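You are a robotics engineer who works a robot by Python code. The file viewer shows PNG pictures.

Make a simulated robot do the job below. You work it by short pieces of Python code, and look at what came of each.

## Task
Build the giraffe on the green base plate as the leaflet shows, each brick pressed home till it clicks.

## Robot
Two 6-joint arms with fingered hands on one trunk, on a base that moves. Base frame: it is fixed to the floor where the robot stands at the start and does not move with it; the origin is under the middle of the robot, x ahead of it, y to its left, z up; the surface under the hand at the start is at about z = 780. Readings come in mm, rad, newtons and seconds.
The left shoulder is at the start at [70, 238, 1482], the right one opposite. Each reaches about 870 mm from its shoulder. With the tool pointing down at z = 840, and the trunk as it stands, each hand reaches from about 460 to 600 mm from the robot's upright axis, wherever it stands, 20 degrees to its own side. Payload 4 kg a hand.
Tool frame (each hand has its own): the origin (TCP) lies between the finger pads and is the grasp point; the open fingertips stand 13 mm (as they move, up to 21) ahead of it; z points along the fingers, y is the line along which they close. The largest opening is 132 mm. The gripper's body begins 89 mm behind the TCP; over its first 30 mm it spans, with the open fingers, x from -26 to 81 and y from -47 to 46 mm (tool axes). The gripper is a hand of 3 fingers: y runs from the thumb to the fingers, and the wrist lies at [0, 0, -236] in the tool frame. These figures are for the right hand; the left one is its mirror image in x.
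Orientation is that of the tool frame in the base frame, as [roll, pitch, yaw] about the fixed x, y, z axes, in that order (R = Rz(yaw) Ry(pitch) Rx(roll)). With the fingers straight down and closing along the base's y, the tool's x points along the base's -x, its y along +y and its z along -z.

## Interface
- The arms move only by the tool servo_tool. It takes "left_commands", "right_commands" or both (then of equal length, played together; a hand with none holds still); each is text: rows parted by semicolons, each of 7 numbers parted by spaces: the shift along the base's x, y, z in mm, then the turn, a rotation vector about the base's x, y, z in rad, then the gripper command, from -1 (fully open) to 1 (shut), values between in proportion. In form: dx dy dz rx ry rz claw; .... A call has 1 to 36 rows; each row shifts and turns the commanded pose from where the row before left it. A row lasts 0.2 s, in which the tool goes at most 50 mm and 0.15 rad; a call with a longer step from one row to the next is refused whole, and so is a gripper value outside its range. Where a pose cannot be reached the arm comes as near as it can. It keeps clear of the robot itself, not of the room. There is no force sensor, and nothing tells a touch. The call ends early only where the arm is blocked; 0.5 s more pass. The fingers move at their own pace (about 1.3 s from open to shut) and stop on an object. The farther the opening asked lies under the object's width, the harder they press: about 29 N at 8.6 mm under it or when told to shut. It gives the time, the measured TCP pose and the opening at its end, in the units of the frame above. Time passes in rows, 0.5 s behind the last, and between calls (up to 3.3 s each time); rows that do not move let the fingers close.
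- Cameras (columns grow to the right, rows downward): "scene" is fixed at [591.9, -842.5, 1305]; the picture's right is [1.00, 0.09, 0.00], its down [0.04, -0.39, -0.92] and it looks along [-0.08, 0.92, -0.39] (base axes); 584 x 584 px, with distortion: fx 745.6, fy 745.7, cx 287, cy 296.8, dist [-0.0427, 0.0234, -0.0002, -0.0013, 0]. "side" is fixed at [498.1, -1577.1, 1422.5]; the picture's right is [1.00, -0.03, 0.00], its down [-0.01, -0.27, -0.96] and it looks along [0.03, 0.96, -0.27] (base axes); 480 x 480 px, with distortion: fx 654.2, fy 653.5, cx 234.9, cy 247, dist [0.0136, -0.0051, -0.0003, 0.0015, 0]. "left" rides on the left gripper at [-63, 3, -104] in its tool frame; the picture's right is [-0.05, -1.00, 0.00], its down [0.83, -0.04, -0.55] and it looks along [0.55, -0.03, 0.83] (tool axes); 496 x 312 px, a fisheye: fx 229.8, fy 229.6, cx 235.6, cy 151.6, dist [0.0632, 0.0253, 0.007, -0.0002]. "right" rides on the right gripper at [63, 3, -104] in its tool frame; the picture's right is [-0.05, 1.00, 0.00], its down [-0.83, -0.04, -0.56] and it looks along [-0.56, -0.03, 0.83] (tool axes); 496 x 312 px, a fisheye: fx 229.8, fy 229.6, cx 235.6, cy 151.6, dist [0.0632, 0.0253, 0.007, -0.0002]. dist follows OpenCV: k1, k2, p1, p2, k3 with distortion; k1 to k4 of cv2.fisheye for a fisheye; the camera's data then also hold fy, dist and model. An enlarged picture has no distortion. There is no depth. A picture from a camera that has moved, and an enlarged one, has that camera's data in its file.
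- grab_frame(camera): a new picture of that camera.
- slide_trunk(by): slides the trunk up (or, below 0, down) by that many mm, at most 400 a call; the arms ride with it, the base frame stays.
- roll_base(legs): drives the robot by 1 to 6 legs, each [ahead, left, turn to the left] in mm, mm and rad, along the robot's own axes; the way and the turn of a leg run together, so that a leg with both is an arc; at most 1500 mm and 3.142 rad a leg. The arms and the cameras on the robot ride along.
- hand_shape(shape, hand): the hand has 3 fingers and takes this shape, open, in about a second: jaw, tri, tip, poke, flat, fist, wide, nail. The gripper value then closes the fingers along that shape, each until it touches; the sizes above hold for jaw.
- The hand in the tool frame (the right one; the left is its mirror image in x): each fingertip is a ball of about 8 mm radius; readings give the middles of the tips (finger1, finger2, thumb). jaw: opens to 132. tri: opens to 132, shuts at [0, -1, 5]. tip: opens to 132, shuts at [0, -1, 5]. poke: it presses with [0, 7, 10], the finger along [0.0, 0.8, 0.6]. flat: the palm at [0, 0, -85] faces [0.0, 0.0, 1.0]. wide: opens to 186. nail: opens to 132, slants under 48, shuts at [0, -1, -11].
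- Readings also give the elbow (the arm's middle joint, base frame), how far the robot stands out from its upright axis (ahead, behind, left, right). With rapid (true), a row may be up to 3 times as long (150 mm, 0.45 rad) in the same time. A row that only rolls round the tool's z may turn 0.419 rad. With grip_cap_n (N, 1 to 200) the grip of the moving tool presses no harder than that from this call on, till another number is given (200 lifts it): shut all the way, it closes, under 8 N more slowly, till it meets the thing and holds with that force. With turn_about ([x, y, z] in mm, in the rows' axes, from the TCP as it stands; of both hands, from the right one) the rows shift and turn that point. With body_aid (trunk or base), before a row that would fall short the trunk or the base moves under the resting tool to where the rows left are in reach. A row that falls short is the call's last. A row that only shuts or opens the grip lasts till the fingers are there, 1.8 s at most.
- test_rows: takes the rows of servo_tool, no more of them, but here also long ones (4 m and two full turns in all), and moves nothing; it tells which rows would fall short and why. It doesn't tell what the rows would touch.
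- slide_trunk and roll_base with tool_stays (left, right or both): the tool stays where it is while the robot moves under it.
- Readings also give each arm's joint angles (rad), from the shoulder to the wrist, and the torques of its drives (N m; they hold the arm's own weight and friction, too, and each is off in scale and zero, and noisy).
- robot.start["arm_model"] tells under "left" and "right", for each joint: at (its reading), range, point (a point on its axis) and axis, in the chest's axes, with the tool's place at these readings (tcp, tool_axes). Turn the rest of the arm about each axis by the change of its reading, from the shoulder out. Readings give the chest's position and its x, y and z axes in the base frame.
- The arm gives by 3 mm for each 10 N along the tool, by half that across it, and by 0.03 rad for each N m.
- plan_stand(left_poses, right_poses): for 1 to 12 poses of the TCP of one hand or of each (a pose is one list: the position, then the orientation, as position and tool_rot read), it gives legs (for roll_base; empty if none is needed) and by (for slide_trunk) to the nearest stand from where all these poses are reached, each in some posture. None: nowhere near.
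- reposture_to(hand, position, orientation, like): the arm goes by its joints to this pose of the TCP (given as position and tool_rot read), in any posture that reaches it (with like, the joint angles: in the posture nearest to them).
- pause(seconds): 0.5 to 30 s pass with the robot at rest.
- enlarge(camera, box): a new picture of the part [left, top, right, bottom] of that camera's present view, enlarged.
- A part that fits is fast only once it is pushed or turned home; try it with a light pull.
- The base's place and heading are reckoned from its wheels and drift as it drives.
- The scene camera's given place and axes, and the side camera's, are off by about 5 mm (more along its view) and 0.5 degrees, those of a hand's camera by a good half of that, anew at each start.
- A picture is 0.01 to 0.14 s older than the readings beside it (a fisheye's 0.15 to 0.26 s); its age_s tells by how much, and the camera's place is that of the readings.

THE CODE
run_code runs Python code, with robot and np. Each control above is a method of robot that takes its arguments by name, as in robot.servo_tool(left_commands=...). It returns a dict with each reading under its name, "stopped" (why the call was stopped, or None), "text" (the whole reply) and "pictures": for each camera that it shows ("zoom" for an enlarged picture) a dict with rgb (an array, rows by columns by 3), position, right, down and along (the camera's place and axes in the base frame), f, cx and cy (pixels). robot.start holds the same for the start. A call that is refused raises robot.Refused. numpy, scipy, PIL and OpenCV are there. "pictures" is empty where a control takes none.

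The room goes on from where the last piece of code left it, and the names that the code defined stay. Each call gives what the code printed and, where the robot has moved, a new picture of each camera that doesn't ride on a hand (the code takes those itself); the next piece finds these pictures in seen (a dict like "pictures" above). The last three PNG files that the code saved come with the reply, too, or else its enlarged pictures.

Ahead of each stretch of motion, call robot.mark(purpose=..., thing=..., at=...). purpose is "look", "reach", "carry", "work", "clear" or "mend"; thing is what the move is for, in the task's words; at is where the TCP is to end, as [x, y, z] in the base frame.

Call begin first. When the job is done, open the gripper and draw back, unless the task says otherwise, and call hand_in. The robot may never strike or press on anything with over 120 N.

Request:
begin()

```text
The code runs in /workdir/runs/start0.
time: 0.0
left_position: [449.1, 437.4, 1046.9]
left_tool_rot: [3.139, -0.002, 3.14]
left_opening: 131.8
left_shape: jaw
left_fingertips: [[-11.9, 73.9, 4.7], [11.4, 74.2, 4.7], [0.9, -74.8, 4.1]]
left_joint angles: [0.138, 0.679, 0.0, 1.677, 0.691, -1.789, 1.639]
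left_joint torques: [7.98, 9.39, -0.5, 5.42, -0.01, 0.01, -0.04]
left_elbow: [134.1, 437.0, 1239.0]
right_position: [432.2, -235.6, 1031.1]
right_tool_rot: [-3.142, -0.001, -3.141]
right_opening: 132.1
right_shape: jaw
right_fingertips: [[12.0, 73.0, 4.6], [-12.2, 74.2, 5.1], [0.8, -74.6, 3.4]]
right_joint angles: [0.098, 0.0, 0.0, 1.901, 0.0, -1.997, -1.571]
right_joint torques: [8.23, 0.43, -0.25, 5.51, 0.05, -0.08, -0.04]
right_elbow: [131.6, -237.8, 1163.1]
trunk travel left (down, up): [-927.0, 13.0]
robot x, y, heading: [-4.0, 2.5, -0.002]
stands out: [537.0, 235.0, 521.0, 323.0]
chest position: [3.0, 1.9, 1481.7]
chest axes: [[1.0, 0.0, -0.002], [0.0, 1.0, -0.0008], [0.002, 0.0008, 1.0]]
at 0 s; pictures: scene, side
```

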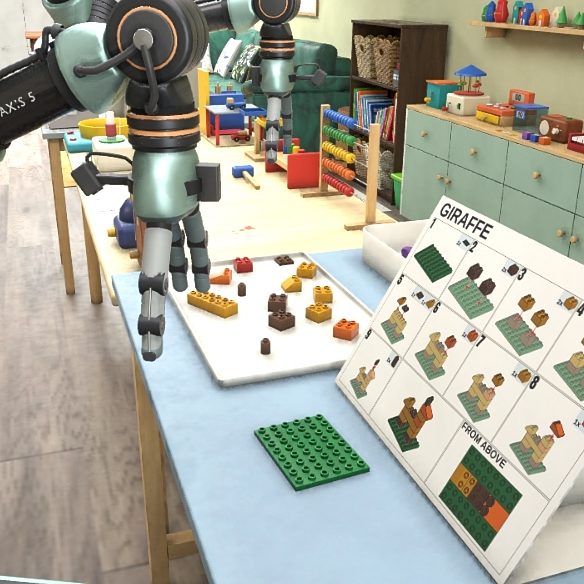

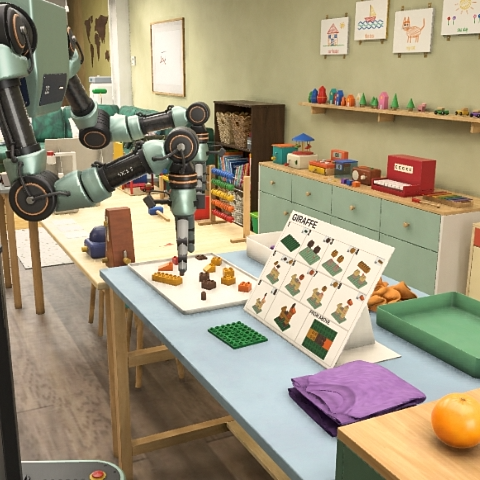

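```python
from PIL import Image
import cv2, os
def save(p,name):
    Image.fromarray(np.asarray(p['rgb'] if isinstance(p,dict) else p).astype(np.uint8)).save(name)
r=robot.enlarge(camera='scene',box=[330,190,584,444]); print(r['text']); print({k:v for k,v in r['pictures']['zoom'].items() if k!='rgb'}, r['pictures']['zoom']['rgb'].shape)
save(r['pictures']['zoom'],'a.png')
r=robot.enlarge(camera='scene',box=[330,330,584,584]); save(r['pictures']['zoom'],'b.png')
r=robot.enlarge(camera='scene',box=[170,210,380,420]); save(r['pictures']['zoom'],'c.png')
print(robot.start.keys())
print(robot.start['arm_model'])
```

```text
2.27 times; it has an f, cx and cy of its own
{'position': array([ 591.9, -842.5, 1305. ]), 'right': array([0.996 , 0.0896, 0.    ]), 'down': array([ 0.035 , -0.3886, -0.9207]), 'along': array([-0.0825,  0.917 , -0.3902]), 'f': 1695.9, 'cx': -98.0, 'cy': 245.4, 'age_s': 0.045} (584, 584, 3)
dict_keys(['stopped', 'text', 'time', 'left_position', 'left_tool_rot', 'left_opening', 'left_shape', 'left_fingertips', 'left_joint angles', 'left_joint torques', 'left_elbow', 'right_position', 'right_tool_rot', 'right_opening', 'right_shape', 'right_fingertips', 'right_joint angles', 'right_joint torques', 'right_elbow', 'trunk travel left (down, up)', 'robot x, y, heading', 'stands out', 'chest position', 'chest axes', 'pictures', 'arm_model'])
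{'left': {'at': [0.13718, 0.67893, 0.0, 1.67709, 0.69098, -1.78949, 1.63904], 'range': [[-1.15192, 2.96706], [-0.40143, 2.56563], [0.0, 0.0], [0.03491, 2.51327], [-2.86234, 2.86234], [-2.00713, 2.00713], [-3.00197, 3.00197]], 'point': [[67.0, 166.7, 0.7], [67.0, 236.5, 0.8], [77.4, 296.9, -73.3], [131.3, 438.0, -242.0], [235.9, 449.9, -242.3], [444.7, 435.6, -195.2], [444.8, 435.6, -250.2]], 'axis': [[0.0, -1.0, -0.0008], [0.9903, -0.0001, 0.1388], [0.0, 0.0, 0.0], [0.0872, -0.7778, -0.6224], [-0.9733, 0.0668, -0.2197], [-0.0682, -0.9977, -0.001], [-0.0028, -0.0008, 1.0]], 'slides': [False, False, False, False, False, False, False], 'tcp': [445.4, 435.8, -431.5], 'tool_axes': [[-1.0, 0.0, -0.0028], [0.0, 1.0, 0.0008], [0.0028, 0.0008, -1.0]]}, 'right': {'at': [0.09704, 0.0, 0.0, 1.90031, 0.0, -1.99631, -1.5708], 'range': [[-1.15192, 2.96706], [-0.40143, 2.56563], [0.0, 0.0], [0.03491, 2.51327], [-2.86234, 2.86234], [-2.00713, 2.00713], [-3.00197, 3.00197]], 'point': [[67.0, -169.0, 0.4], [67.0, -238.8, 0.4], [76.6, -238.8, -95.3], [128.5, -238.6, -315.6], [232.8, -238.6, -300.9], [427.9, -238.7, -211.8], [428.1, -238.7, -266.8]], 'axis': [[0.0, -1.0, -0.0008], [-0.9951, 0.0001, -0.0989], [0.0, 0.0, 0.0], [0.0, -1.0, -0.0007], [0.9096, -0.0003, 0.4155], [0.0, -1.0, -0.0008], [0.0031, 0.0008, -1.0]], 'slides': [False, False, False, False, False, False, False], 'tcp': [428.6, -238.5, -448.1], 'tool_axes': [[-1.0, 0.0, -0.0031], [0.0, 1.0, 0.0008], [0.0031, 0.0008, -1.0]]}}
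at 0 s; pictures: a.png, b.png, c.png
```

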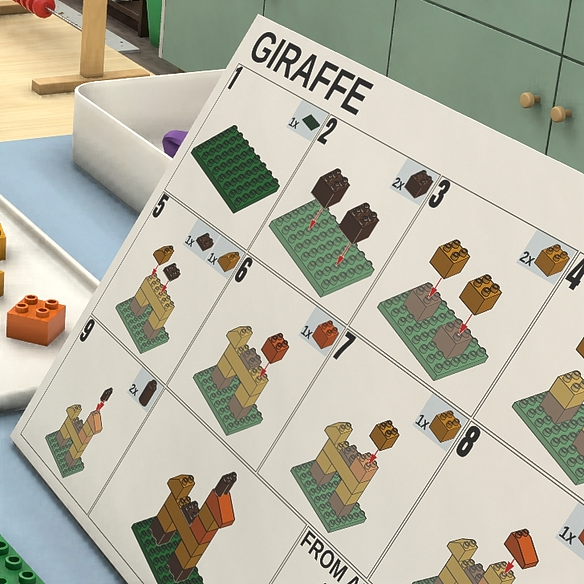

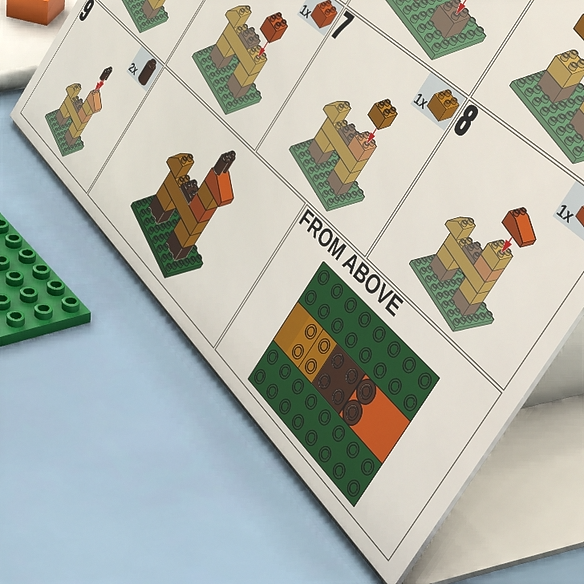

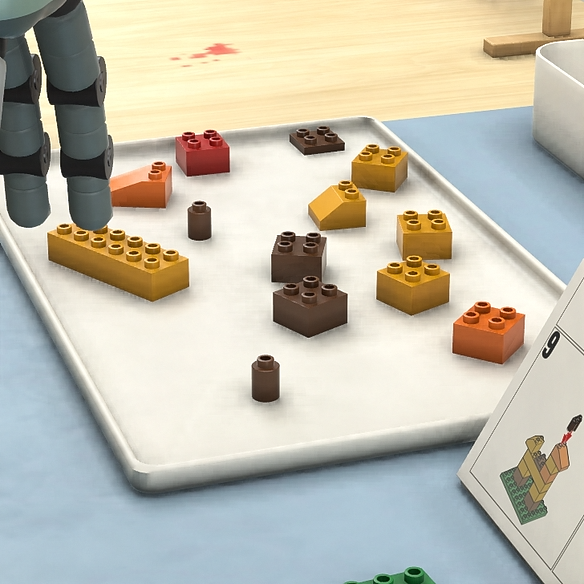

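```python
for c in ['left','right']:
    r=robot.grab_frame(camera=c); p=r['pictures'][c]; print({k:v for k,v in p.items() if k!='rgb'}); save(p,c+'.png')
r=robot.enlarge(camera='side',box=[240,205,400,365]); save(r['pictures']['zoom'],'c.png')
```

```text
{'position': array([ 513.5,  442. , 1150. ]), 'right': array([ 0.053 , -0.9985,  0.001 ]), 'down': array([-0.8306, -0.0435,  0.5553]), 'along': array([-0.5544, -0.0303, -0.8317]), 'f': 229.8, 'cx': 235.6, 'cy': 151.6, 'fy': 229.6, 'dist': array([ 0.0632,  0.0253,  0.007 , -0.0002]), 'model': 'fisheye', 'age_s': 0.218}
{'position': array([ 370.8, -232.8, 1135.5]), 'right': array([ 5.290e-02,  9.986e-01, -1.000e-04]), 'down': array([ 0.8319, -0.044 ,  0.5533]), 'along': array([ 0.5525, -0.0293, -0.833 ]), 'f': 229.8, 'cx': 235.6, 'cy': 151.6, 'fy': 229.6, 'dist': array([ 0.0632,  0.0253,  0.007 , -0.0002]), 'model': 'fisheye', 'age_s': 0.224}
at 0 s; pictures: left.png, right.png, c.png
```

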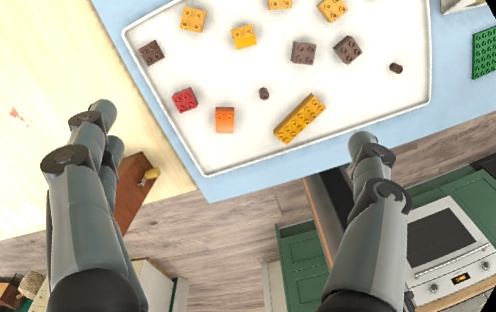

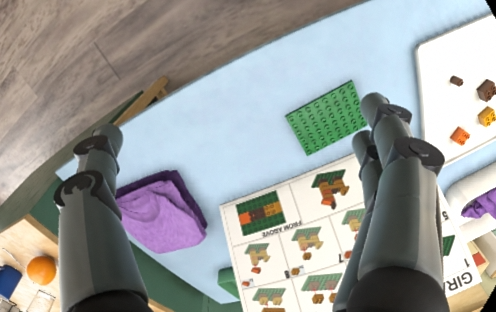

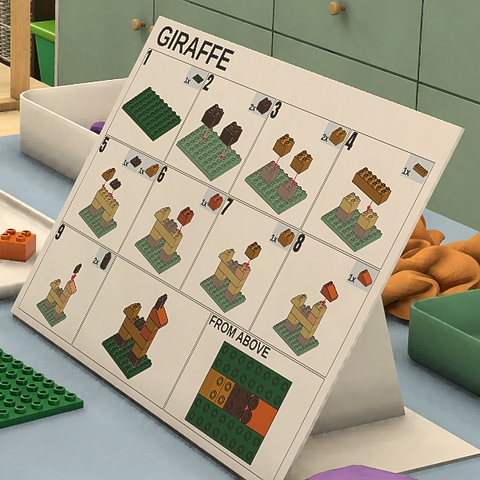

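```python
def enl(cam,box):
    return robot.enlarge(camera=cam,box=[int(round(b)) for b in box])['pictures']['zoom']
def proj(p,X):
    X=np.asarray(X,float); d=X-p['position']
    x=d@p['right']; y=d@p['down']; z=d@p['along']
    if p.get('model')=='fisheye':
        r=np.hypot(x,y); th=np.arctan2(r,z); k=p['dist']
        td=th*(1+k[0]*th**2+k[1]*th**4+k[2]*th**6+k[3]*th**8)
        s=td/np.maximum(r,1e-9)
        return np.stack([p['f']*x*s+p['cx'],p.get('fy',p['f'])*y*s+p['cy']],-1)
    a=x/z;b=y/z
    if 'dist' in p and p['dist'] is not None and len(p['dist'])==5:
        k1,k2,p1,p2,k3=p['dist']; r2=a*a+b*b; rad=1+k1*r2+k2*r2*r2+k3*r2**3
        a,b=a*rad+2*p1*a*b+p2*(r2+2*a*a), b*rad+p1*(r2+2*b*b)+2*p2*a*b
    return np.stack([p['f']*a+p['cx'],p.get('fy',p['f'])*b+p['cy']],-1)
def ray(p,uv):
    uv=np.asarray(uv,float).reshape(-1,2)
    K=np.array([[p['f'],0,p['cx']],[0,p.get('fy',p['f']),p['cy']],[0,0,1]])
    if p.get('model')=='fisheye':
        n=cv2.fisheye.undistortPoints(uv.reshape(-1,1,2),K,np.array(p['dist'],float)).reshape(-1,2)
    elif 'dist' in p and p['dist'] is not None:
        n=cv2.undistortPoints(uv.reshape(-1,1,2),K,np.array(p['dist'],float)).reshape(-1,2)
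    else:
        n=(uv-[p['cx'],p['cy']])/[p['f'],p.get('fy',p['f'])]
    d=n[:,:1]*p['right']+n[:,1:]*p['down']+p['along']
    return d/np.linalg.norm(d,axis=1,keepdims=True)
def onz(p,uv,z):
    d=ray(p,uv); t=(z-p['position'][2])/d[:,2]
    return np.squeeze(p['position']+d*t[:,None])
def tri(*obs):
    A=np.zeros((3,3));b=np.zeros(3)
    for p,uv in obs:
        d=ray(p,uv)[0]; M=np.eye(3)-np.outer(d,d); A+=M;b+=M@p['position']
    X=np.linalg.solve(A,b)
    return X,[np.round(proj(p,X)-np.array(uv),1) for p,uv in obs]
S0=robot.start['pictures']['scene']; D0=robot.start['pictures']['side']
print({k:v for k,v in S0.items() if k!='rgb'})
z=[enl('scene',b) for b in ([435,235,532,332],[487,265,584,362],[365,275,462,372])]
for p,n in zip(z,'abc'): save(p,n+'.png')
```

```text
{'position': array([ 591.9, -842.5, 1305. ]), 'right': array([0.996 , 0.0896, 0.    ]), 'down': array([ 0.035 , -0.3886, -0.9207]), 'along': array([-0.0825,  0.917 , -0.3902]), 'f': 745.6, 'cx': 287.0, 'cy': 296.8, 'fy': 745.7, 'dist': array([-0.0427,  0.0234, -0.0002, -0.0013,  0.    ]), 'model': 'radial', 'age_s': 0.045}
at 0 s; pictures: a.png, b.png, c.png
```

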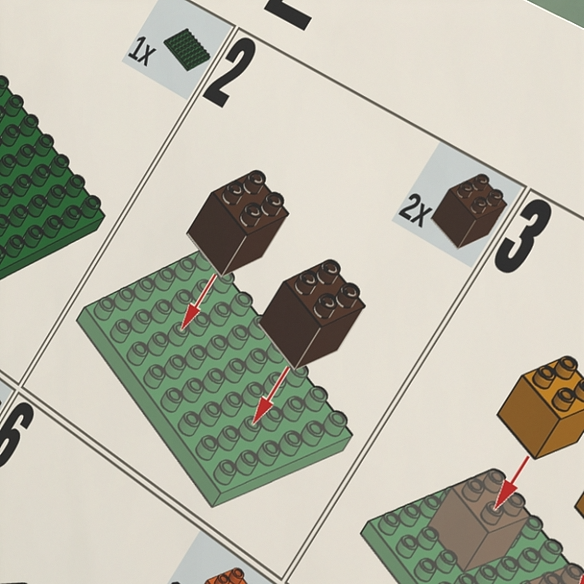

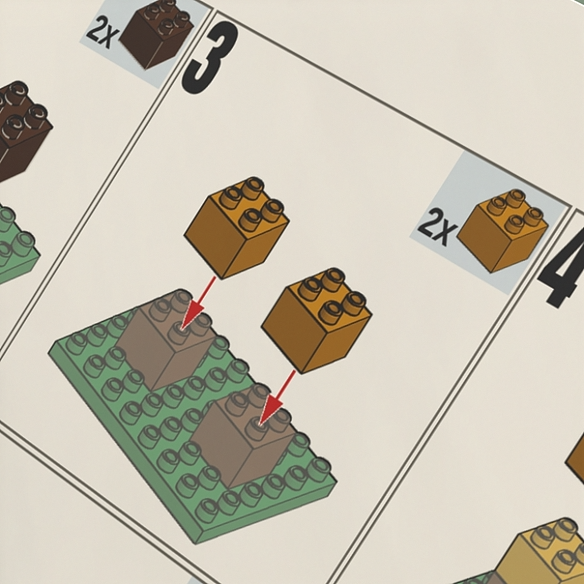

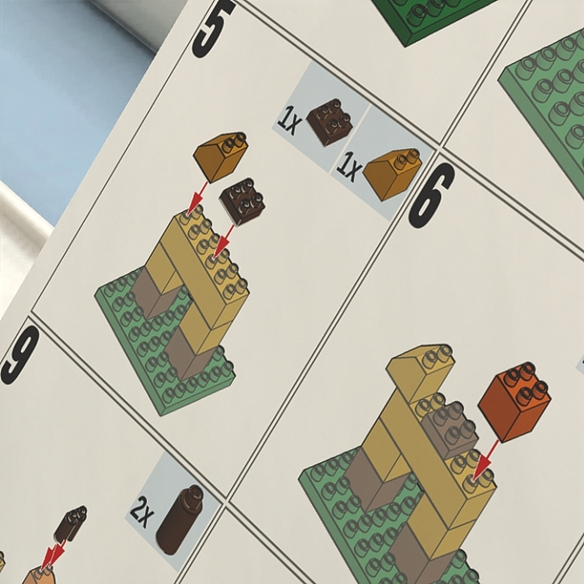

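```python
zs1=enl('scene',[330,190,584,444]); zs2=enl('scene',[330,330,584,584]); zd=enl('side',[240,205,400,365])
TL,e=tri((zs1,(259,15)),(zd,(161,16)));print(TL,e)
BL,e=tri((zs1,(11,435)),(zd,(12,313)));print(BL,e)
A,e=tri((zs2,(303,205)),(zd,(208,315)));print(A,e)  # from above panel TL
B,e=tri((zs2,(503,391)),(zd,(301,359)));print(B,e)
C,e=tri((zs1,(430,177)),(zd,(271,102)));print(C,e)
P=np.array([TL,BL,A,B,C]); c=P.mean(0); u,s,vt=np.linalg.svd(P-c); n=vt[2]; print(n,s,(P-c)@n)
```

```text
[ 694.52334946   31.06587368 1070.31357386] [array([-10.8,   0.6]), array([ 6.5, -0.5])]
[571.9963925  107.5597618  773.94923445] [array([-6.5, -2.7]), array([4.5, 1.7])]
[ 716.06050468 -138.59049536  867.32393218] [array([-9.5,  0.3]), array([ 5.6, -0.6])]
[ 755.41579183 -331.26526699  911.09064326] [array([-22.2,   4.6]), array([10.9, -3.7])]
[ 763.8637712  -101.01326592 1031.01131745] [array([-6.3,  2.9]), array([ 3.4, -1.8])]
[ 0.89438751  0.30158096 -0.33033302] [365.07564132 249.07706511  36.6498304 ] [-15.89728106  -4.51583376  19.25433224 -18.1114229   19.27020548]
at 0 s; pictures: 011_zoom.png, 012_zoom.png, 013_zoom.png
```

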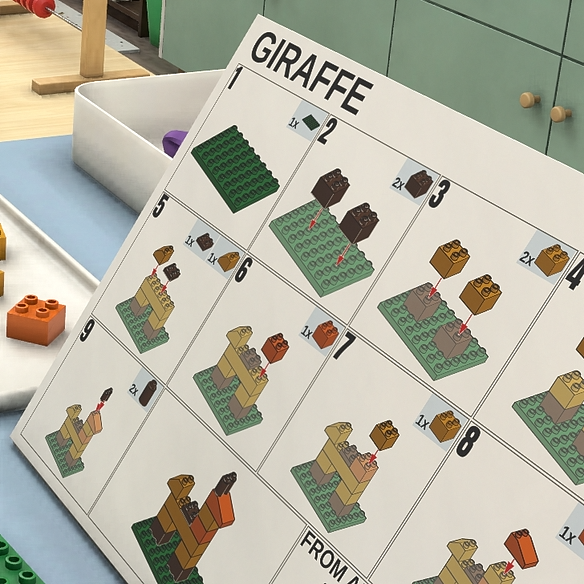

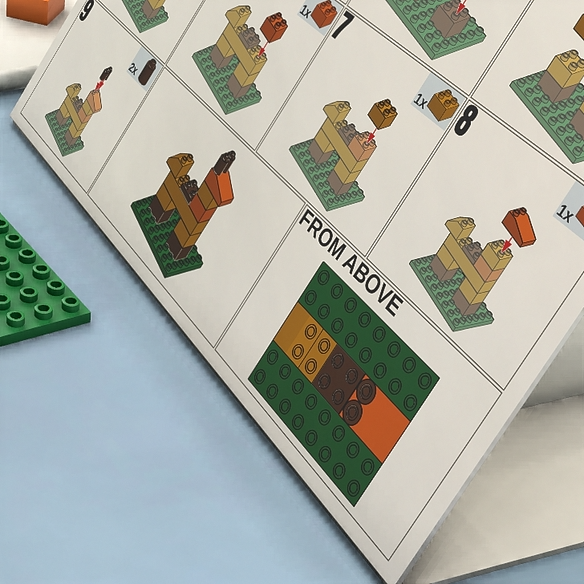

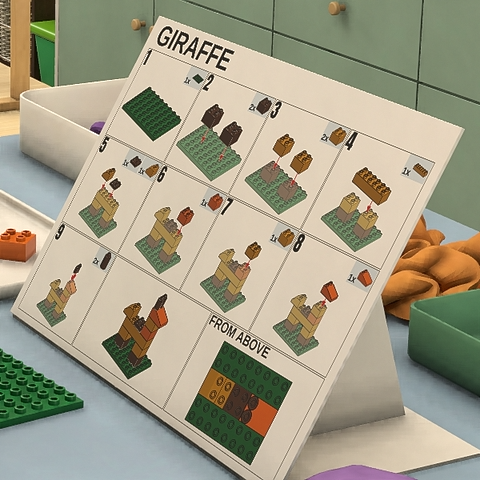

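```python
a=ray(zs1,(91,315))[0]; b=ray(zs2,(503,391))[0]; c_=ray(zs2,(389,557))[0]; d=ray(zs1,(22,437))[0]; tl=ray(zs1,(237,66))[0]
nz=lambda v:v/np.linalg.norm(v)
U=nz(np.cross(np.cross(a,b),np.cross(d,c_))); V=nz(np.cross(np.cross(tl,d),np.cross(b,c_)))
print(U,V,U@V)
if U[1]>0:U=-U
if V[2]>0:V=-V
N=nz(np.cross(U,V))
O=onz(zs1,(11,435),783); print(O,N)
def onplane(p,uv,O,N):
    d=ray(p,uv); t=((O-p['position'])@N)/(d@N); return np.squeeze(p['position']+d*t[:,None])
M=np.linalg.inv(np.stack([U,V,N],1))
for nm,p,uv in [('TL',zs1,(259,15)),('fr',zs2,(503,391)),('br',zs2,(389,557)),('bl',zs1,(22,437))]:
    X=onplane(p,uv,O,N); print(nm,X,M@(X-O))
tiles=[]
for x in range(330,584,78):
    for y in range(190,584,78):
        x0=min(x,584-98);y0=min(y,584-98)
        if (x0<400 and y0>480): continue
        tiles.append(enl('scene',[x0,y0,x0+98,y0+98]))
def render(tiles,Xs):
    out=np.zeros(Xs.shape[:2]+(3,),np.uint8); best=np.full(Xs.shape[:2],-1.0)
    for t in tiles:
        uv=proj(t,Xs).astype(np.float32); h,w=t['rgb'].shape[:2]
        m=np.minimum(np.minimum(uv[...,0],w-1-uv[...,0]),np.minimum(uv[...,1],h-1-uv[...,1]))
        im=cv2.remap(np.ascontiguousarray(t['rgb']),uv[...,0],uv[...,1],cv2.INTER_CUBIC)
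        k=(m>best)&(m>=0); out[k]=im[k]; best[k]=m[k]
    return out
def leaf(u0,u1,v0,v1,s,tl=None):
    uu,vv=np.meshgrid(np.arange(u0,u1,1/s),np.arange(v0,v1,1/s))
    return render(tl or tiles,O+uu[...,None]*U+vv[...,None]*V)
save(leaf(-10,440,-330,10,3),'a.png')
```

```text
[-0.42035427  0.9072325   0.01521418] [-0.45225261 -0.16860366 -0.87580842] 0.023818891005148623
[576.4755615   88.28623488 783.        ] [ 0.79222146  0.37513689 -0.48130809]
TL [ 712.81724178  134.09382703 1043.11805415] [ 4.71994411e+00 -2.97085366e+02  3.99442807e-14]
fr [ 786.96258278 -259.29821985  858.54534164] [ 4.00449412e+02 -9.32142798e+01  6.64286843e-14]
br [ 747.05315439 -274.17679748  781.25885907] [ 4.00449412e+02 -4.96840207e+00  1.35317247e-13]
bl [583.44473527  78.93220276 787.18045439] [ 1.12338599e+01 -4.96840207e+00  6.61804985e-14]
at 0 s; pictures: a.png
```

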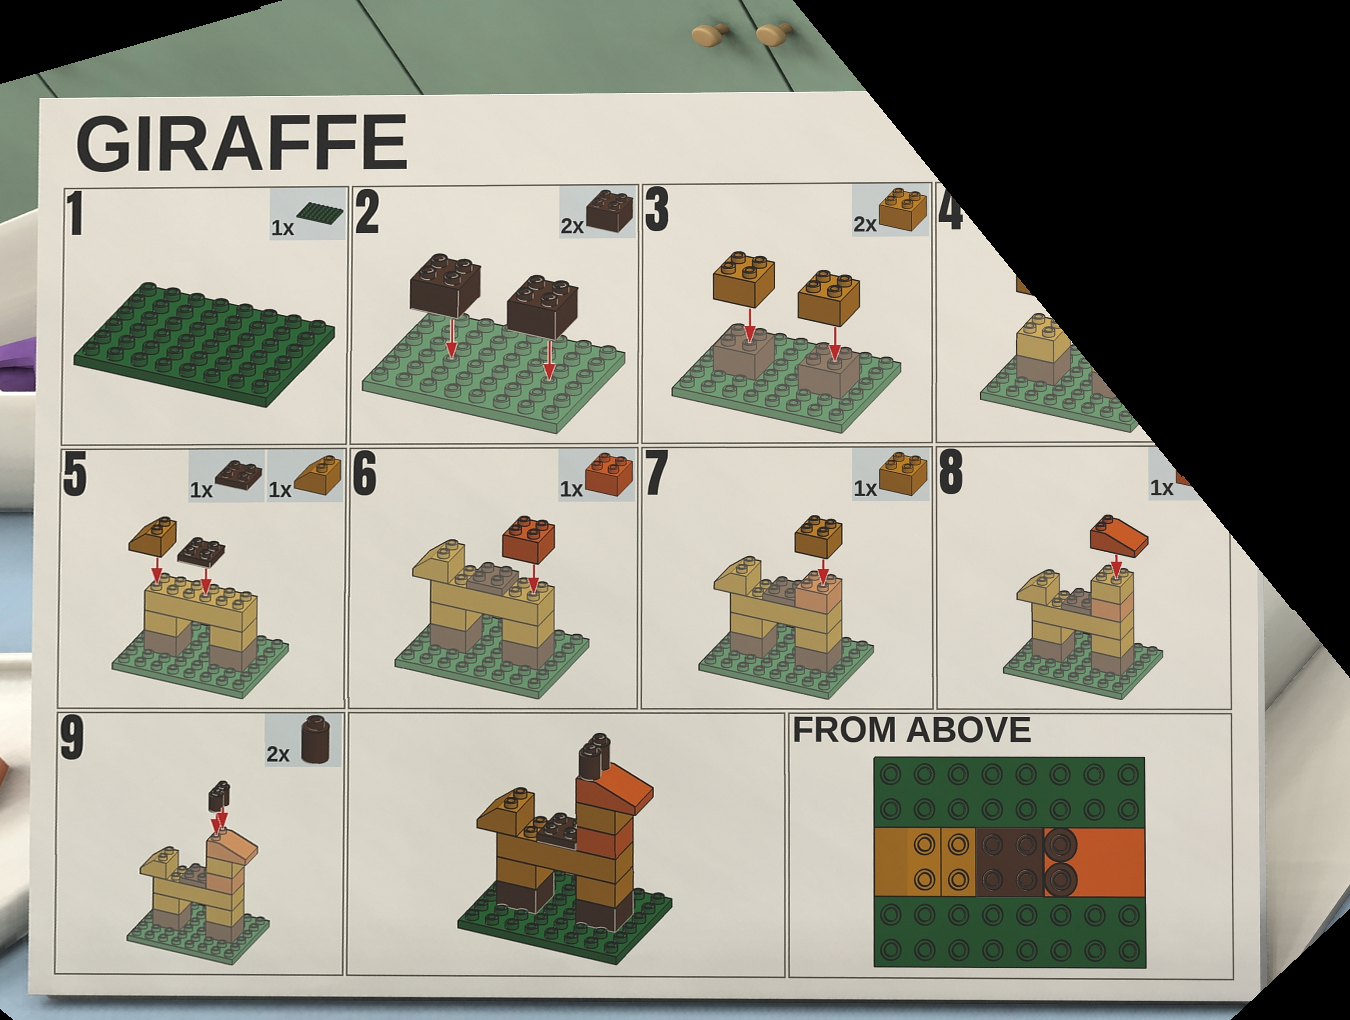

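```python
save(leaf(10,300,-185,-92,5),'a.png')
save(leaf(110,405,-95,-3,5),'b.png')
z4=enl('side',[340,250,400,310]); z4=enl('side',[325,235,405,315]); save(z4,'c.png')
```

```text
at 0 s; pictures: a.png, b.png, c.png
```

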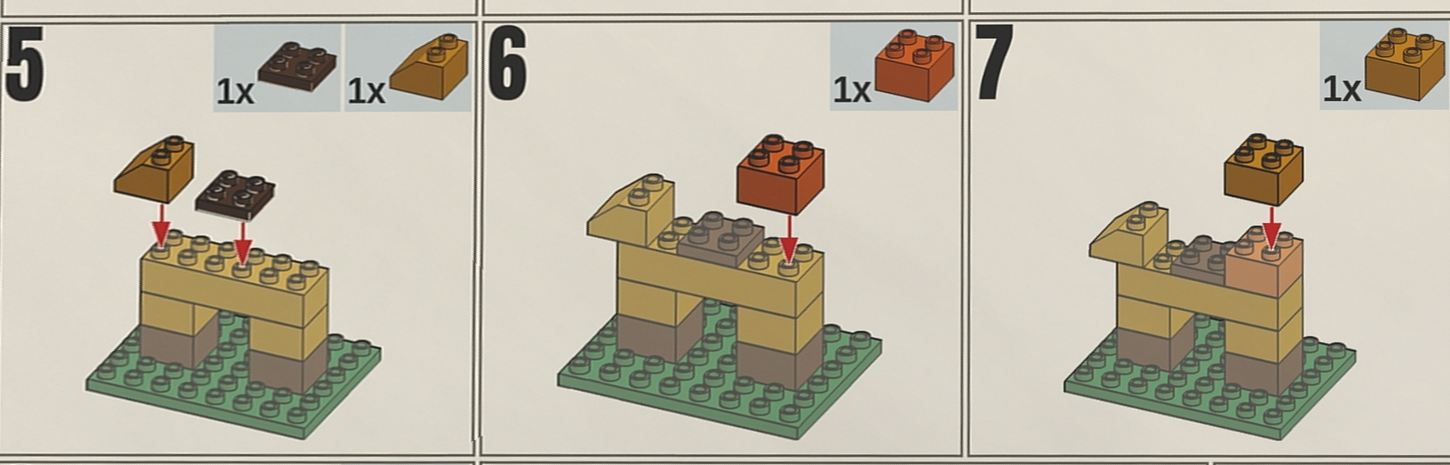

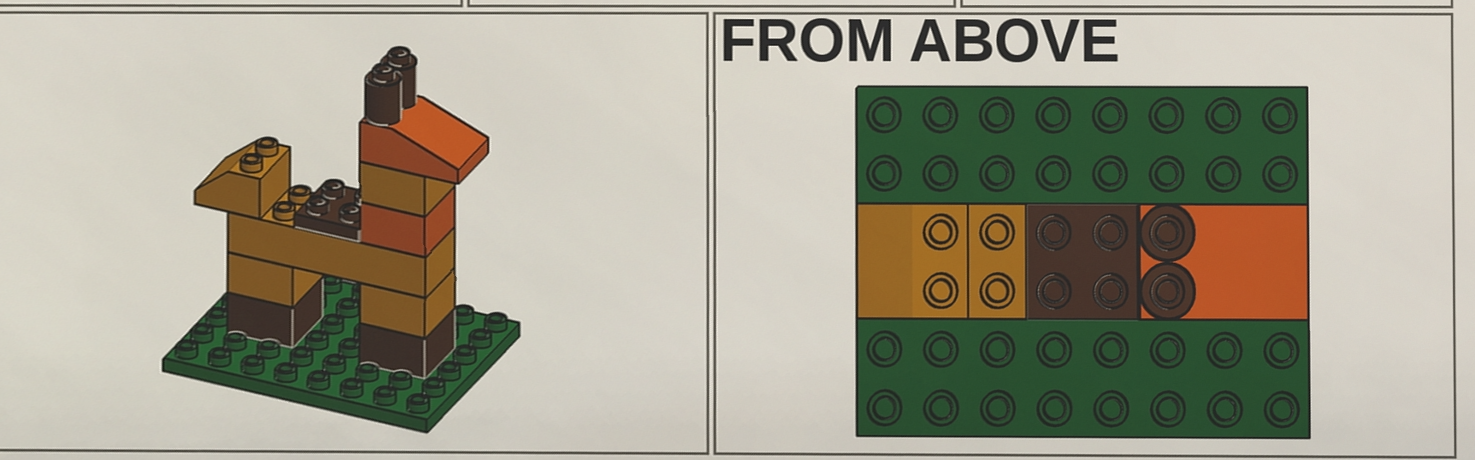

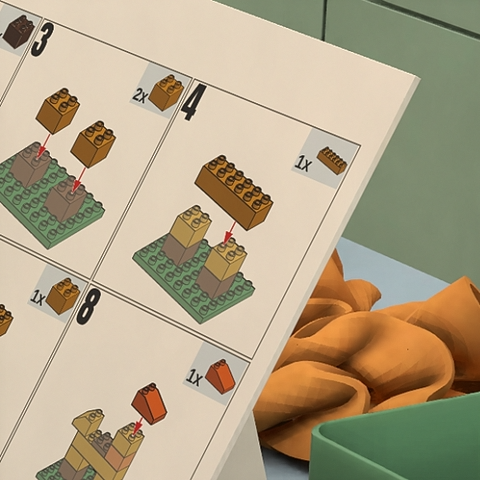

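```python
zp=enl('scene',[245,385,380,520]); save(zp,'a.png')
zb1=enl('scene',[180,240,280,340]); save(zb1,'b.png')
zb2=enl('scene',[255,245,370,360]); save(zb2,'c.png')
```

```text
at 0 s; pictures: a.png, b.png, c.png
```

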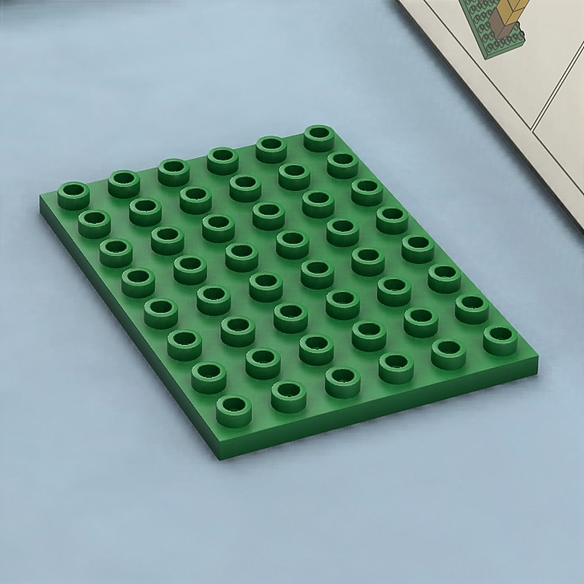

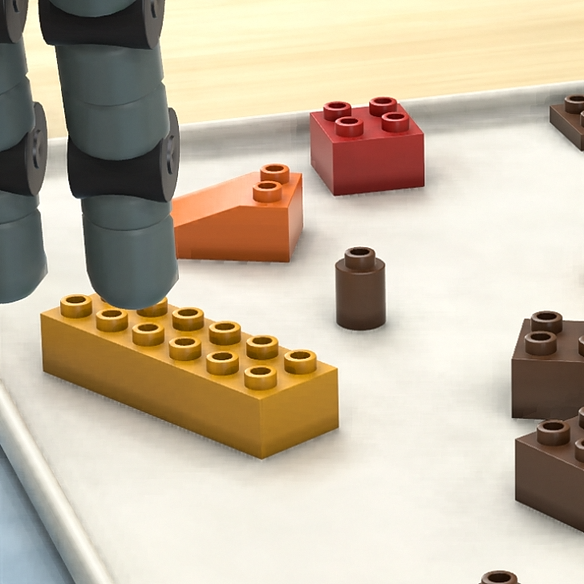

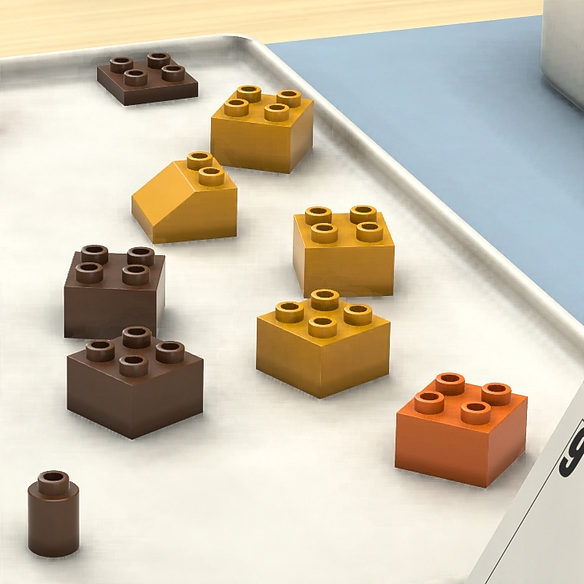

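```python
for uv in [(73,189),(318,133),(233,404),(499,334)]:
    print(onz(zp,uv,790.5))
for uv in [(219,460),(538,373),(40,211)]:
    print(onz(zp,uv,780))
zr=enl('right',[275,65,385,175]); save(zr,'a.png'); print({k:v for k,v in zr.items() if k!='rgb'},zr['rgb'].shape)
zl1=enl('left',[130,0,290,150]); save(zl1,'b.png')
zl2=enl('left',[260,0,420,150]); save(zl2,'c.png')
```

```text
[489.63414907 -57.01026902 790.5       ]
[558.96250148 -20.39511731 790.5       ]
[ 543.49960463 -154.02268129  790.5       ]
[ 612.74010697 -116.95428953  790.5       ]
[ 540.65906517 -163.86911634  780.        ]
[ 623.64614515 -118.99483836  780.        ]
[479.32353473 -53.40958554 780.        ]
{'position': array([ 370.8, -232.8, 1135.5]), 'right': array([ 5.290e-02,  9.986e-01, -1.000e-04]), 'down': array([ 0.8319, -0.044 ,  0.5533]), 'along': array([ 0.5525, -0.0293, -0.833 ]), 'f': 842.5, 'cx': -146.1, 'cy': 385.7, 'age_s': 0.224} (496, 496, 3)
at 0 s; pictures: a.png, b.png, c.png
```

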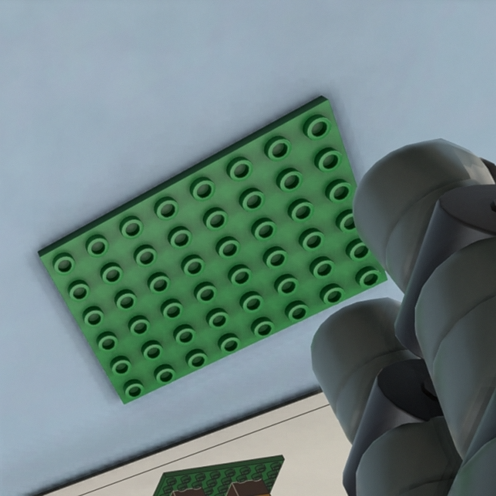

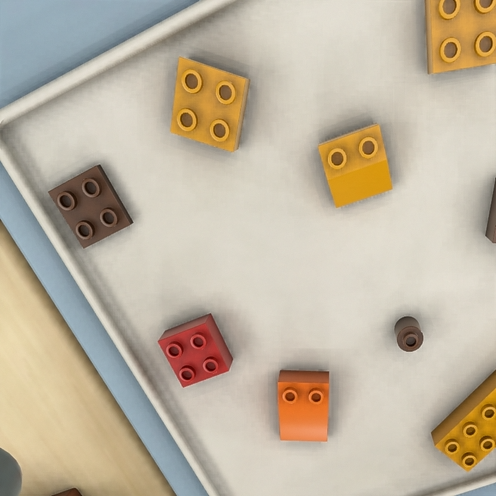

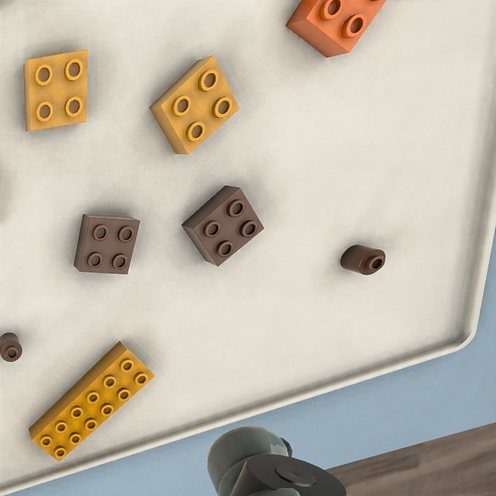

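```python
L0=robot.grab_frame(camera='left')['pictures']['left']; R0=robot.grab_frame(camera='right')['pictures']['right']
print('table edge',onz(S0,(112,276),780),onz(S0,(207,583),780),onz(L0,(208,203),780),onz(R0,(400,2),780),onz(R0,(60,172),780))
print('tray corners',[np.round(onz(L0,uv,790)) for uv in [(124,33),(204,175),(430,100)]],[np.round(onz(S0,uv,790)) for uv in [(219,380),(303,252)]])
parts={'brA':((zb2,(133,346)),(zl2,(224,228))),'brB':((zb2,(115,260)),(zl2,(110,246))),
'yA':((zb2,(323,309)),(zl2,(202,104))),'yB':((zb2,(345,221)),(zl2,(59,91))),'yC':((zb2,(262,100)),(zl1,(206,106))),
'ys':((zb2,(205,165)),(zl1,(353,153))),'pl':((zb2,(147,66)),(zl1,(88,209))),'red':((zb1,(366,113)),(zl1,(193,358))),
'os':((zb1,(271,178)),(zl1,(302,397))),'h1':((zb1,(360,252)),(zl1,(411,340))),'h2':((zb2,(53,476)),(zl2,(377,263)))}
for k,v in parts.items(): print(k,*tri(*v))
print('plate',*tri((zp,(73,189)),(zr,(317,127))));print(*tri((zp,(233,404)),(zr,(64,265))));print(*tri((zp,(499,334)),(zr,(134,390))));print(*tri((zp,(318,133)),(zr,(370,278))))
save(enl('side',[0,240,240,480]),'a.png')
```

```text
table edge [134.4711365 463.6344989 780.       ] [ 467.79096261 -309.41002683  780.        ] [119.99984879 484.92903385 780.        ] [341.46121819  24.24713376 780.        ] [ 642.43896982 -661.89620451  780.        ]
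tray corners [array([486., 613., 790.]), array([213., 490., 790.]), array([416.,  52., 790.])] [array([415.,  62., 790.]), array([495., 607., 790.])]
brA [480.32641663 266.14119535 803.99597622] [array([-7.2, -0.9]), array([ 0.9, -4.3])]
brB [466.96241586 335.1573766  804.73684954] [array([-8.4, -1.3]), array([ 0.7, -5. ])]
yA [540.41816997 300.66780709 803.92618715] [array([-5.7,  0.3]), array([ 1. , -4.3])]
yB [543.03803106 380.95031962 802.47097156] [array([-8.3,  0.5]), array([ 0.7, -6.7])]
yC [505.63238208 502.9062244  801.1846665 ] [array([-8.6, -0.2]), array([-0.7, -8. ])]
ys [489.61196315 429.78870437 802.95247967] [array([-9.3, -0.7]), array([ 0.2, -7.7])]
pl [454.49296046 572.70453379 788.56023418] [array([-9.9, -1.6]), array([-1. , -8.1])]
red [378.14292564 517.74653633 804.29920908] [array([-12.5,  -5. ]), array([ 0. , -7.7])]
os [356.86267661 451.7775207  805.66720285] [array([-13.2,  -6.1]), array([ 0.4, -7.6])]
h1 [395.77507333 388.82651541 805.81843514] [array([-11.3,  -3.9]), array([ 0.5, -6.5])]
h2 [466.21521779 162.71397558 807.51087256] [array([-8.6, -1.5]), array([ 1.4, -4.5])]
plate [487.03725192 -43.68616409 781.00620761] [array([-2.9,  2.1]), array([1.1, 2.2])]
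[ 542.83530581 -145.71054683  784.20958907] [array([-0.3,  0.3]), array([0.1, 0.2])]
[ 613.71520883 -104.93017566  782.84564155] [array([ 2.5, -2.5]), array([-0.9, -1.7])]
[558.68081473  -1.6591501  779.38256712] [array([ 1.6, -1.6]), array([-0.8, -1.3])]
at 0 s; pictures: a.png
```

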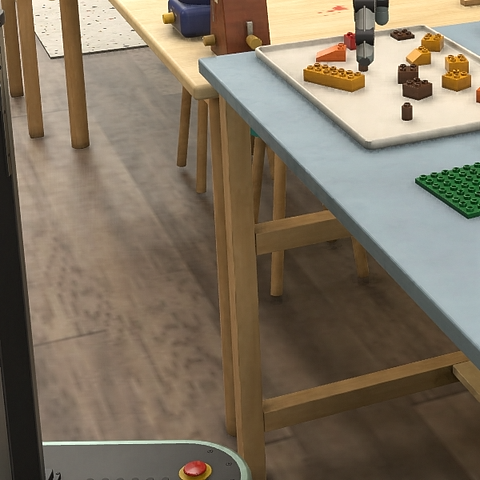

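```python
from scipy.spatial.transform import Rotation as Ro
from scipy.optimize import least_squares
AM=robot.start['arm_model']
def fk(q,side='left',full=False):
    m=AM[side]; R=np.eye(3); t=np.zeros(3); pts=[];axs=[]
    for i in range(7):
        a=np.array(m['axis'][i],float); p=np.array(m['point'][i],float)
        pts.append(R@p+t); axs.append(R@a)
        if np.linalg.norm(a)<.5: continue
        Ri=Ro.from_rotvec(a/np.linalg.norm(a)*(q[i]-m['at'][i])).as_matrix()
        t=R@(p-Ri@p)+t; R=R@Ri
    P=R@np.array(m['tcp'])+t; Q=R@np.array(m['tool_axes']).T
    return (P,Q,np.array(pts),np.array(axs)) if full else (P,Q)
rng_=np.array(AM['left']['range']); idx=[0,1,3,4,5,6]
def Rz(a): return Ro.from_rotvec([0,0,a]).as_matrix()
Rdown=np.diag([-1.,1,-1])
def ik(P,Q,q0=None):
    q0=np.array(AM['left']['at'] if q0 is None else q0,float)
    def f(x):
        q=q0.copy(); q[idx]=x; p,r=fk(q); return np.r_[p-P,300*Ro.from_matrix(r@Q.T).as_rotvec()]
    s=least_squares(f,np.clip(q0[idx],rng_[idx,0]+1e-3,rng_[idx,1]-1e-3),bounds=(rng_[idx,0],rng_[idx,1]))
    q=q0.copy(); q[idx]=s.x; return q,np.linalg.norm(s.fun)
def ik_base(Pw,yaw,stand,q0=None):
    x,y,h,zc=stand; C=np.array([x,y,zc]); R=Rz(h)
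    return ik(R.T@(np.array(Pw)-C),R.T@Rz(yaw)@Rdown,q0)
tg={'plateL':(535,-50,805),'plateR':(567,-106,805),'plateHi':(567,-106,960),'plateHiL':(535,-50,920),'pl':(454,573,795),'plHi':(454,573,880),'yC':(506,503,805),'yB':(543,381,805),'or':(575,205,805),'long':(365,290,805),'longHi':(365,290,900),'os':(357,452,805),'osHi':(357,452,900),'h2':(466,163,805)}
for stand in [(-18,-88,-0.21,1280),(-18,-88,-0.21,1330),(0,-200,0,1280),(0,-140,-0.12,1250),(20,-130,-0.2,1300)]:
    print(stand)
    for k,v in tg.items():
        q,e=ik_base(v,-1.06 if k.startswith('plate') else 0,stand); print('  ',k,np.round(q[idx],2),round(e,1))
```

```text
(-18, -88, -0.21, 1280)
   plateL [ 0.4  -0.21  1.37 -0.19 -1.78  0.76] 0.0
   plateR [ 0.58 -0.27  1.07 -0.22 -1.67  0.85] 0.0
   plateHi [ 0.7  -0.33  1.32 -0.29 -2.01  0.81] 18.4
   plateHiL [ 0.48 -0.26  1.57 -0.28 -2.01  0.72] 22.5
   pl [ 0.21  1.04  0.65  1.06 -1.3   0.99] 0.0
   plHi [-0.09  1.3   0.95  1.39 -1.35  1.17] 0.0
   yC [ 0.26  0.96  0.86  0.93 -1.4   1.2 ] 0.0
   yB [ 0.27  0.79  1.16  0.76 -1.54  1.49] 0.0
   or [ 0.39  0.42  1.31  0.39 -1.72  1.68] 0.0
   long [-0.7   1.39  2.    1.1  -1.02  2.28] 0.0
   longHi [-0.54  1.57  2.09  1.29 -1.2   2.37] 43.4
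   os [-0.88  1.57  1.48  1.69 -0.75  1.63] 34.0
   osHi [-0.58  1.57  1.42  1.69 -1.17  1.59] 86.2
   h2 [ 0.04  0.41  1.8   0.42 -1.83  1.88] 0.0
(-18, -88, -0.21, 1330)
   plateL [ 0.4  -0.19  1.22 -0.17 -1.63  0.78] 0.0
   plateR [ 0.6  -0.25  0.89 -0.2  -1.5   0.88] 0.0
   plateHi [ 0.64 -0.31  1.3  -0.26 -1.96  0.81] 0.0
   plateHiL [ 0.45 -0.23  1.51 -0.22 -1.96  0.74] 0.0
   pl [ 0.55  0.92  0.19  0.83 -1.14  0.76] 3.8
   plHi [ 0.09  1.14  0.81  1.19 -1.34  1.08] 0.0
   yC [ 0.4   0.85  0.6   0.81 -1.29  1.08] 0.0
   yB [ 0.31  0.71  0.99  0.68 -1.43  1.41] 0.0
   or [ 0.39  0.38  1.17  0.35 -1.58  1.64] 0.0
   long [-0.51  0.98  1.87  0.87 -1.25  2.04] 0.0
   longHi [-0.69  1.57  2.05  1.21 -1.01  2.37] 21.7
   os [-0.89  1.47  1.5   1.55 -0.68  1.67] 0.0
   osHi [-0.75  1.57  1.45  1.7  -0.94  1.61] 61.5
   h2 [ 0.02  0.35  1.67  0.36 -1.69  1.82] 0.0
(0, -200, 0, 1280)
   plateL [ 0.41 -0.21  1.36 -0.19 -1.78  0.56] 0.0
   plateR [ 0.55 -0.3   1.11 -0.25 -1.68  0.64] 0.0
   plateHi [ 0.67 -0.37  1.36 -0.34 -2.01  0.59] 20.5
   plateHiL [ 0.49 -0.27  1.56 -0.28 -2.01  0.51] 21.2
   pl [ 0.83  0.86  0.19  0.55 -1.17  0.68] 55.3
   plHi [ 1.    0.91  0.19  0.44 -1.34  0.67] 34.1
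   yC [ 0.93  0.75  0.19  0.44 -1.22  0.8 ] 36.4
   yB [ 0.85  0.59  0.42  0.38 -1.38  1.03] 0.0
   or [ 0.61  0.33  1.    0.27 -1.64  1.39] 0.0
   long [-0.24  1.    1.73  0.98 -1.42  1.7 ] 0.0
   longHi [-0.45  1.57  1.89  1.43 -1.16  1.92] 6.7
   os [-0.1   1.1   1.19  1.16 -1.31  1.22] 0.0
   osHi [-0.46  1.57  1.35  1.68 -1.14  1.33] 6.4
   h2 [ 0.19  0.39  1.62  0.39 -1.81  1.59] 0.0
(0, -140, -0.12, 1250)
   plateL [ 0.38 -0.22  1.5  -0.22 -1.88  0.65] 0.0
   plateR [ 0.53 -0.3   1.25 -0.27 -1.79  0.73] 0.0
   plateHi [ 0.65 -0.4   1.43 -0.4  -2.01  0.68] 44.8
   plateHiL [ 0.43 -0.34  1.68 -0.4  -2.01  0.57] 45.7
   pl [ 0.77  0.96  0.19  0.66 -1.29  0.7 ] 3.4
   plHi [ 0.46  1.12  0.69  0.94 -1.55  0.92] 0.0
   yC [ 0.54  0.9   0.66  0.74 -1.47  1.02] 0.0
   yB [ 0.4   0.77  1.09  0.7  -1.61  1.36] 0.0
   or [ 0.44  0.42  1.33  0.39 -1.79  1.59] 0.0
   long [-0.7   1.57  1.96  1.27 -0.95  2.18] 10.7
   longHi [-0.41  1.57  2.02  1.4  -1.3   2.17] 50.0
   os [-0.75  1.57  1.4   1.74 -0.89  1.45] 30.5
   osHi [-0.44  1.57  1.33  1.7  -1.29  1.42] 72.2
   h2 [ 0.08  0.47  1.84  0.49 -1.89  1.82] 0.0
(20, -130, -0.2, 1300)
   plateL [ 0.25 -0.16  1.54 -0.15 -1.79  0.72] 0.0
   plateR [ 0.4  -0.24  1.3  -0.23 -1.71  0.78] 0.0
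   plateHi [ 0.49 -0.35  1.59 -0.38 -2.01  0.69] 31.3
   plateHiL [ 0.3  -0.23  1.77 -0.27 -2.01  0.65] 27.8
   pl [ 0.51  1.    0.19  0.92 -1.19  0.67] 1.5
   plHi [-0.09  1.27  0.79  1.42 -1.3   1.  ] 0.0
   yC [ 0.22  0.99  0.73  1.   -1.32  1.08] 0.0
   yB [ 0.14  0.88  1.15  0.88 -1.44  1.45] 0.0
   or [ 0.24  0.52  1.4   0.51 -1.66  1.68] 0.0
   long [-0.94  1.57  1.93  1.13 -0.74  2.33] 14.7
   longHi [-0.66  1.57  2.02  1.26 -1.12  2.31] 70.1
   os [-1.03  1.57  1.36  1.92 -0.63  1.37] 33.1
   osHi [-0.75  1.57  1.23  1.9  -1.05  1.3 ] 92.3
   h2 [-0.12  0.56  1.86  0.56 -1.69  1.92] 0.0
at 0 s; pictures: none, as the robot has not moved
```

```python
import itertools,time
tg={'plateL':(535,-50,805),'plateR':(567,-106,805),'plateHi':(567,-106,950),'plateHiL':(535,-50,900),'pl':(454,573,795),'plHi':(454,573,860),'yC':(506,503,805),'yB':(543,381,805),'or':(575,205,805),'long':(365,290,805),'longHi':(365,290,870),'os':(357,452,805),'osHi':(357,452,870),'h2':(466,163,805),'h1':(396,389,870)}
def marg(stand,pr=False):
    ms=[]
    for k,v in tg.items():
        q,e=ik_base(v,-1.06 if k.startswith('plate') else 0,stand)
        m=min(q[1]+0.40,(1.5-q[1])/3,(q[3]-0.3)/3,2.007+q[5])-e/100
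        ms.append(m)
        if pr: print('  ',k,np.round(q[idx],2),round(e,1),round(m,2))
    return np.array(ms)
from scipy.optimize import minimize
t0=time.time()
f=lambda s:np.log(np.exp(-40*marg((s[0]*100,s[1]*100,s[2]/5,s[3]*100))).sum())/40
s=minimize(f,[-0.3,-0.9,-0.5,13.2],method='Nelder-Mead',options=dict(maxfev=110,initial_simplex=np.array([-0.3,-0.9,-0.5,13.2])+np.r_[np.zeros((1,4)),0.3*np.eye(4)]))
st=(s.x[0]*100,s.x[1]*100,s.x[2]/5,s.x[3]*100); print(st,s.fun,time.time()-t0); marg(st,True)
```

```text
(np.float64(-46.084189542869694), np.float64(-70.65584254715162), np.float64(-0.09250048343413028), np.float64(1296.0014420361506)) 0.08517672165666583 79.82003808021545
   plateL [ 0.61 -0.31  0.95 -0.25 -1.59  0.78] 0.0 0.09
   plateR [ 1.03 -0.34  0.19 -0.18 -1.25  0.96] 1.4 -0.05
   plateHi [ 0.89 -0.4   0.89 -0.25 -1.82  0.86] 3.6 -0.04
   plateHiL [ 0.64 -0.36  1.2  -0.3  -1.86  0.74] 0.0 0.04
   pl [ 0.82  0.78  0.19  0.54 -1.22  0.84] 2.1 -0.06
   plHi [ 0.55  0.89  0.71  0.73 -1.5   1.03] 0.0 0.14
   yC [ 0.72  0.68  0.49  0.5  -1.37  1.06] 0.0 0.06
   yB [ 0.6   0.51  0.85  0.41 -1.52  1.34] 0.0 0.18
   or [ 0.64  0.18  0.96  0.15 -1.6   1.56] 0.0 0.22
   long [-0.14  0.65  1.84  0.65 -1.65  1.83] 0.0 0.28
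   longHi [-0.13  0.82  1.99  0.82 -1.73  1.97] 0.0 0.23
   os [-0.27  1.08  1.53  1.09 -1.28  1.63] 0.0 0.14
   osHi [-0.59  1.57  1.66  1.51 -0.99  1.77] 2.5 -0.05
   h2 [ 0.25  0.12  1.56  0.12 -1.81  1.66] 0.0 0.2
   h1 [-0.09  1.02  1.71  1.02 -1.55  1.78] 0.0 0.16
at 0 s; pictures: none, as the robot has not moved
```

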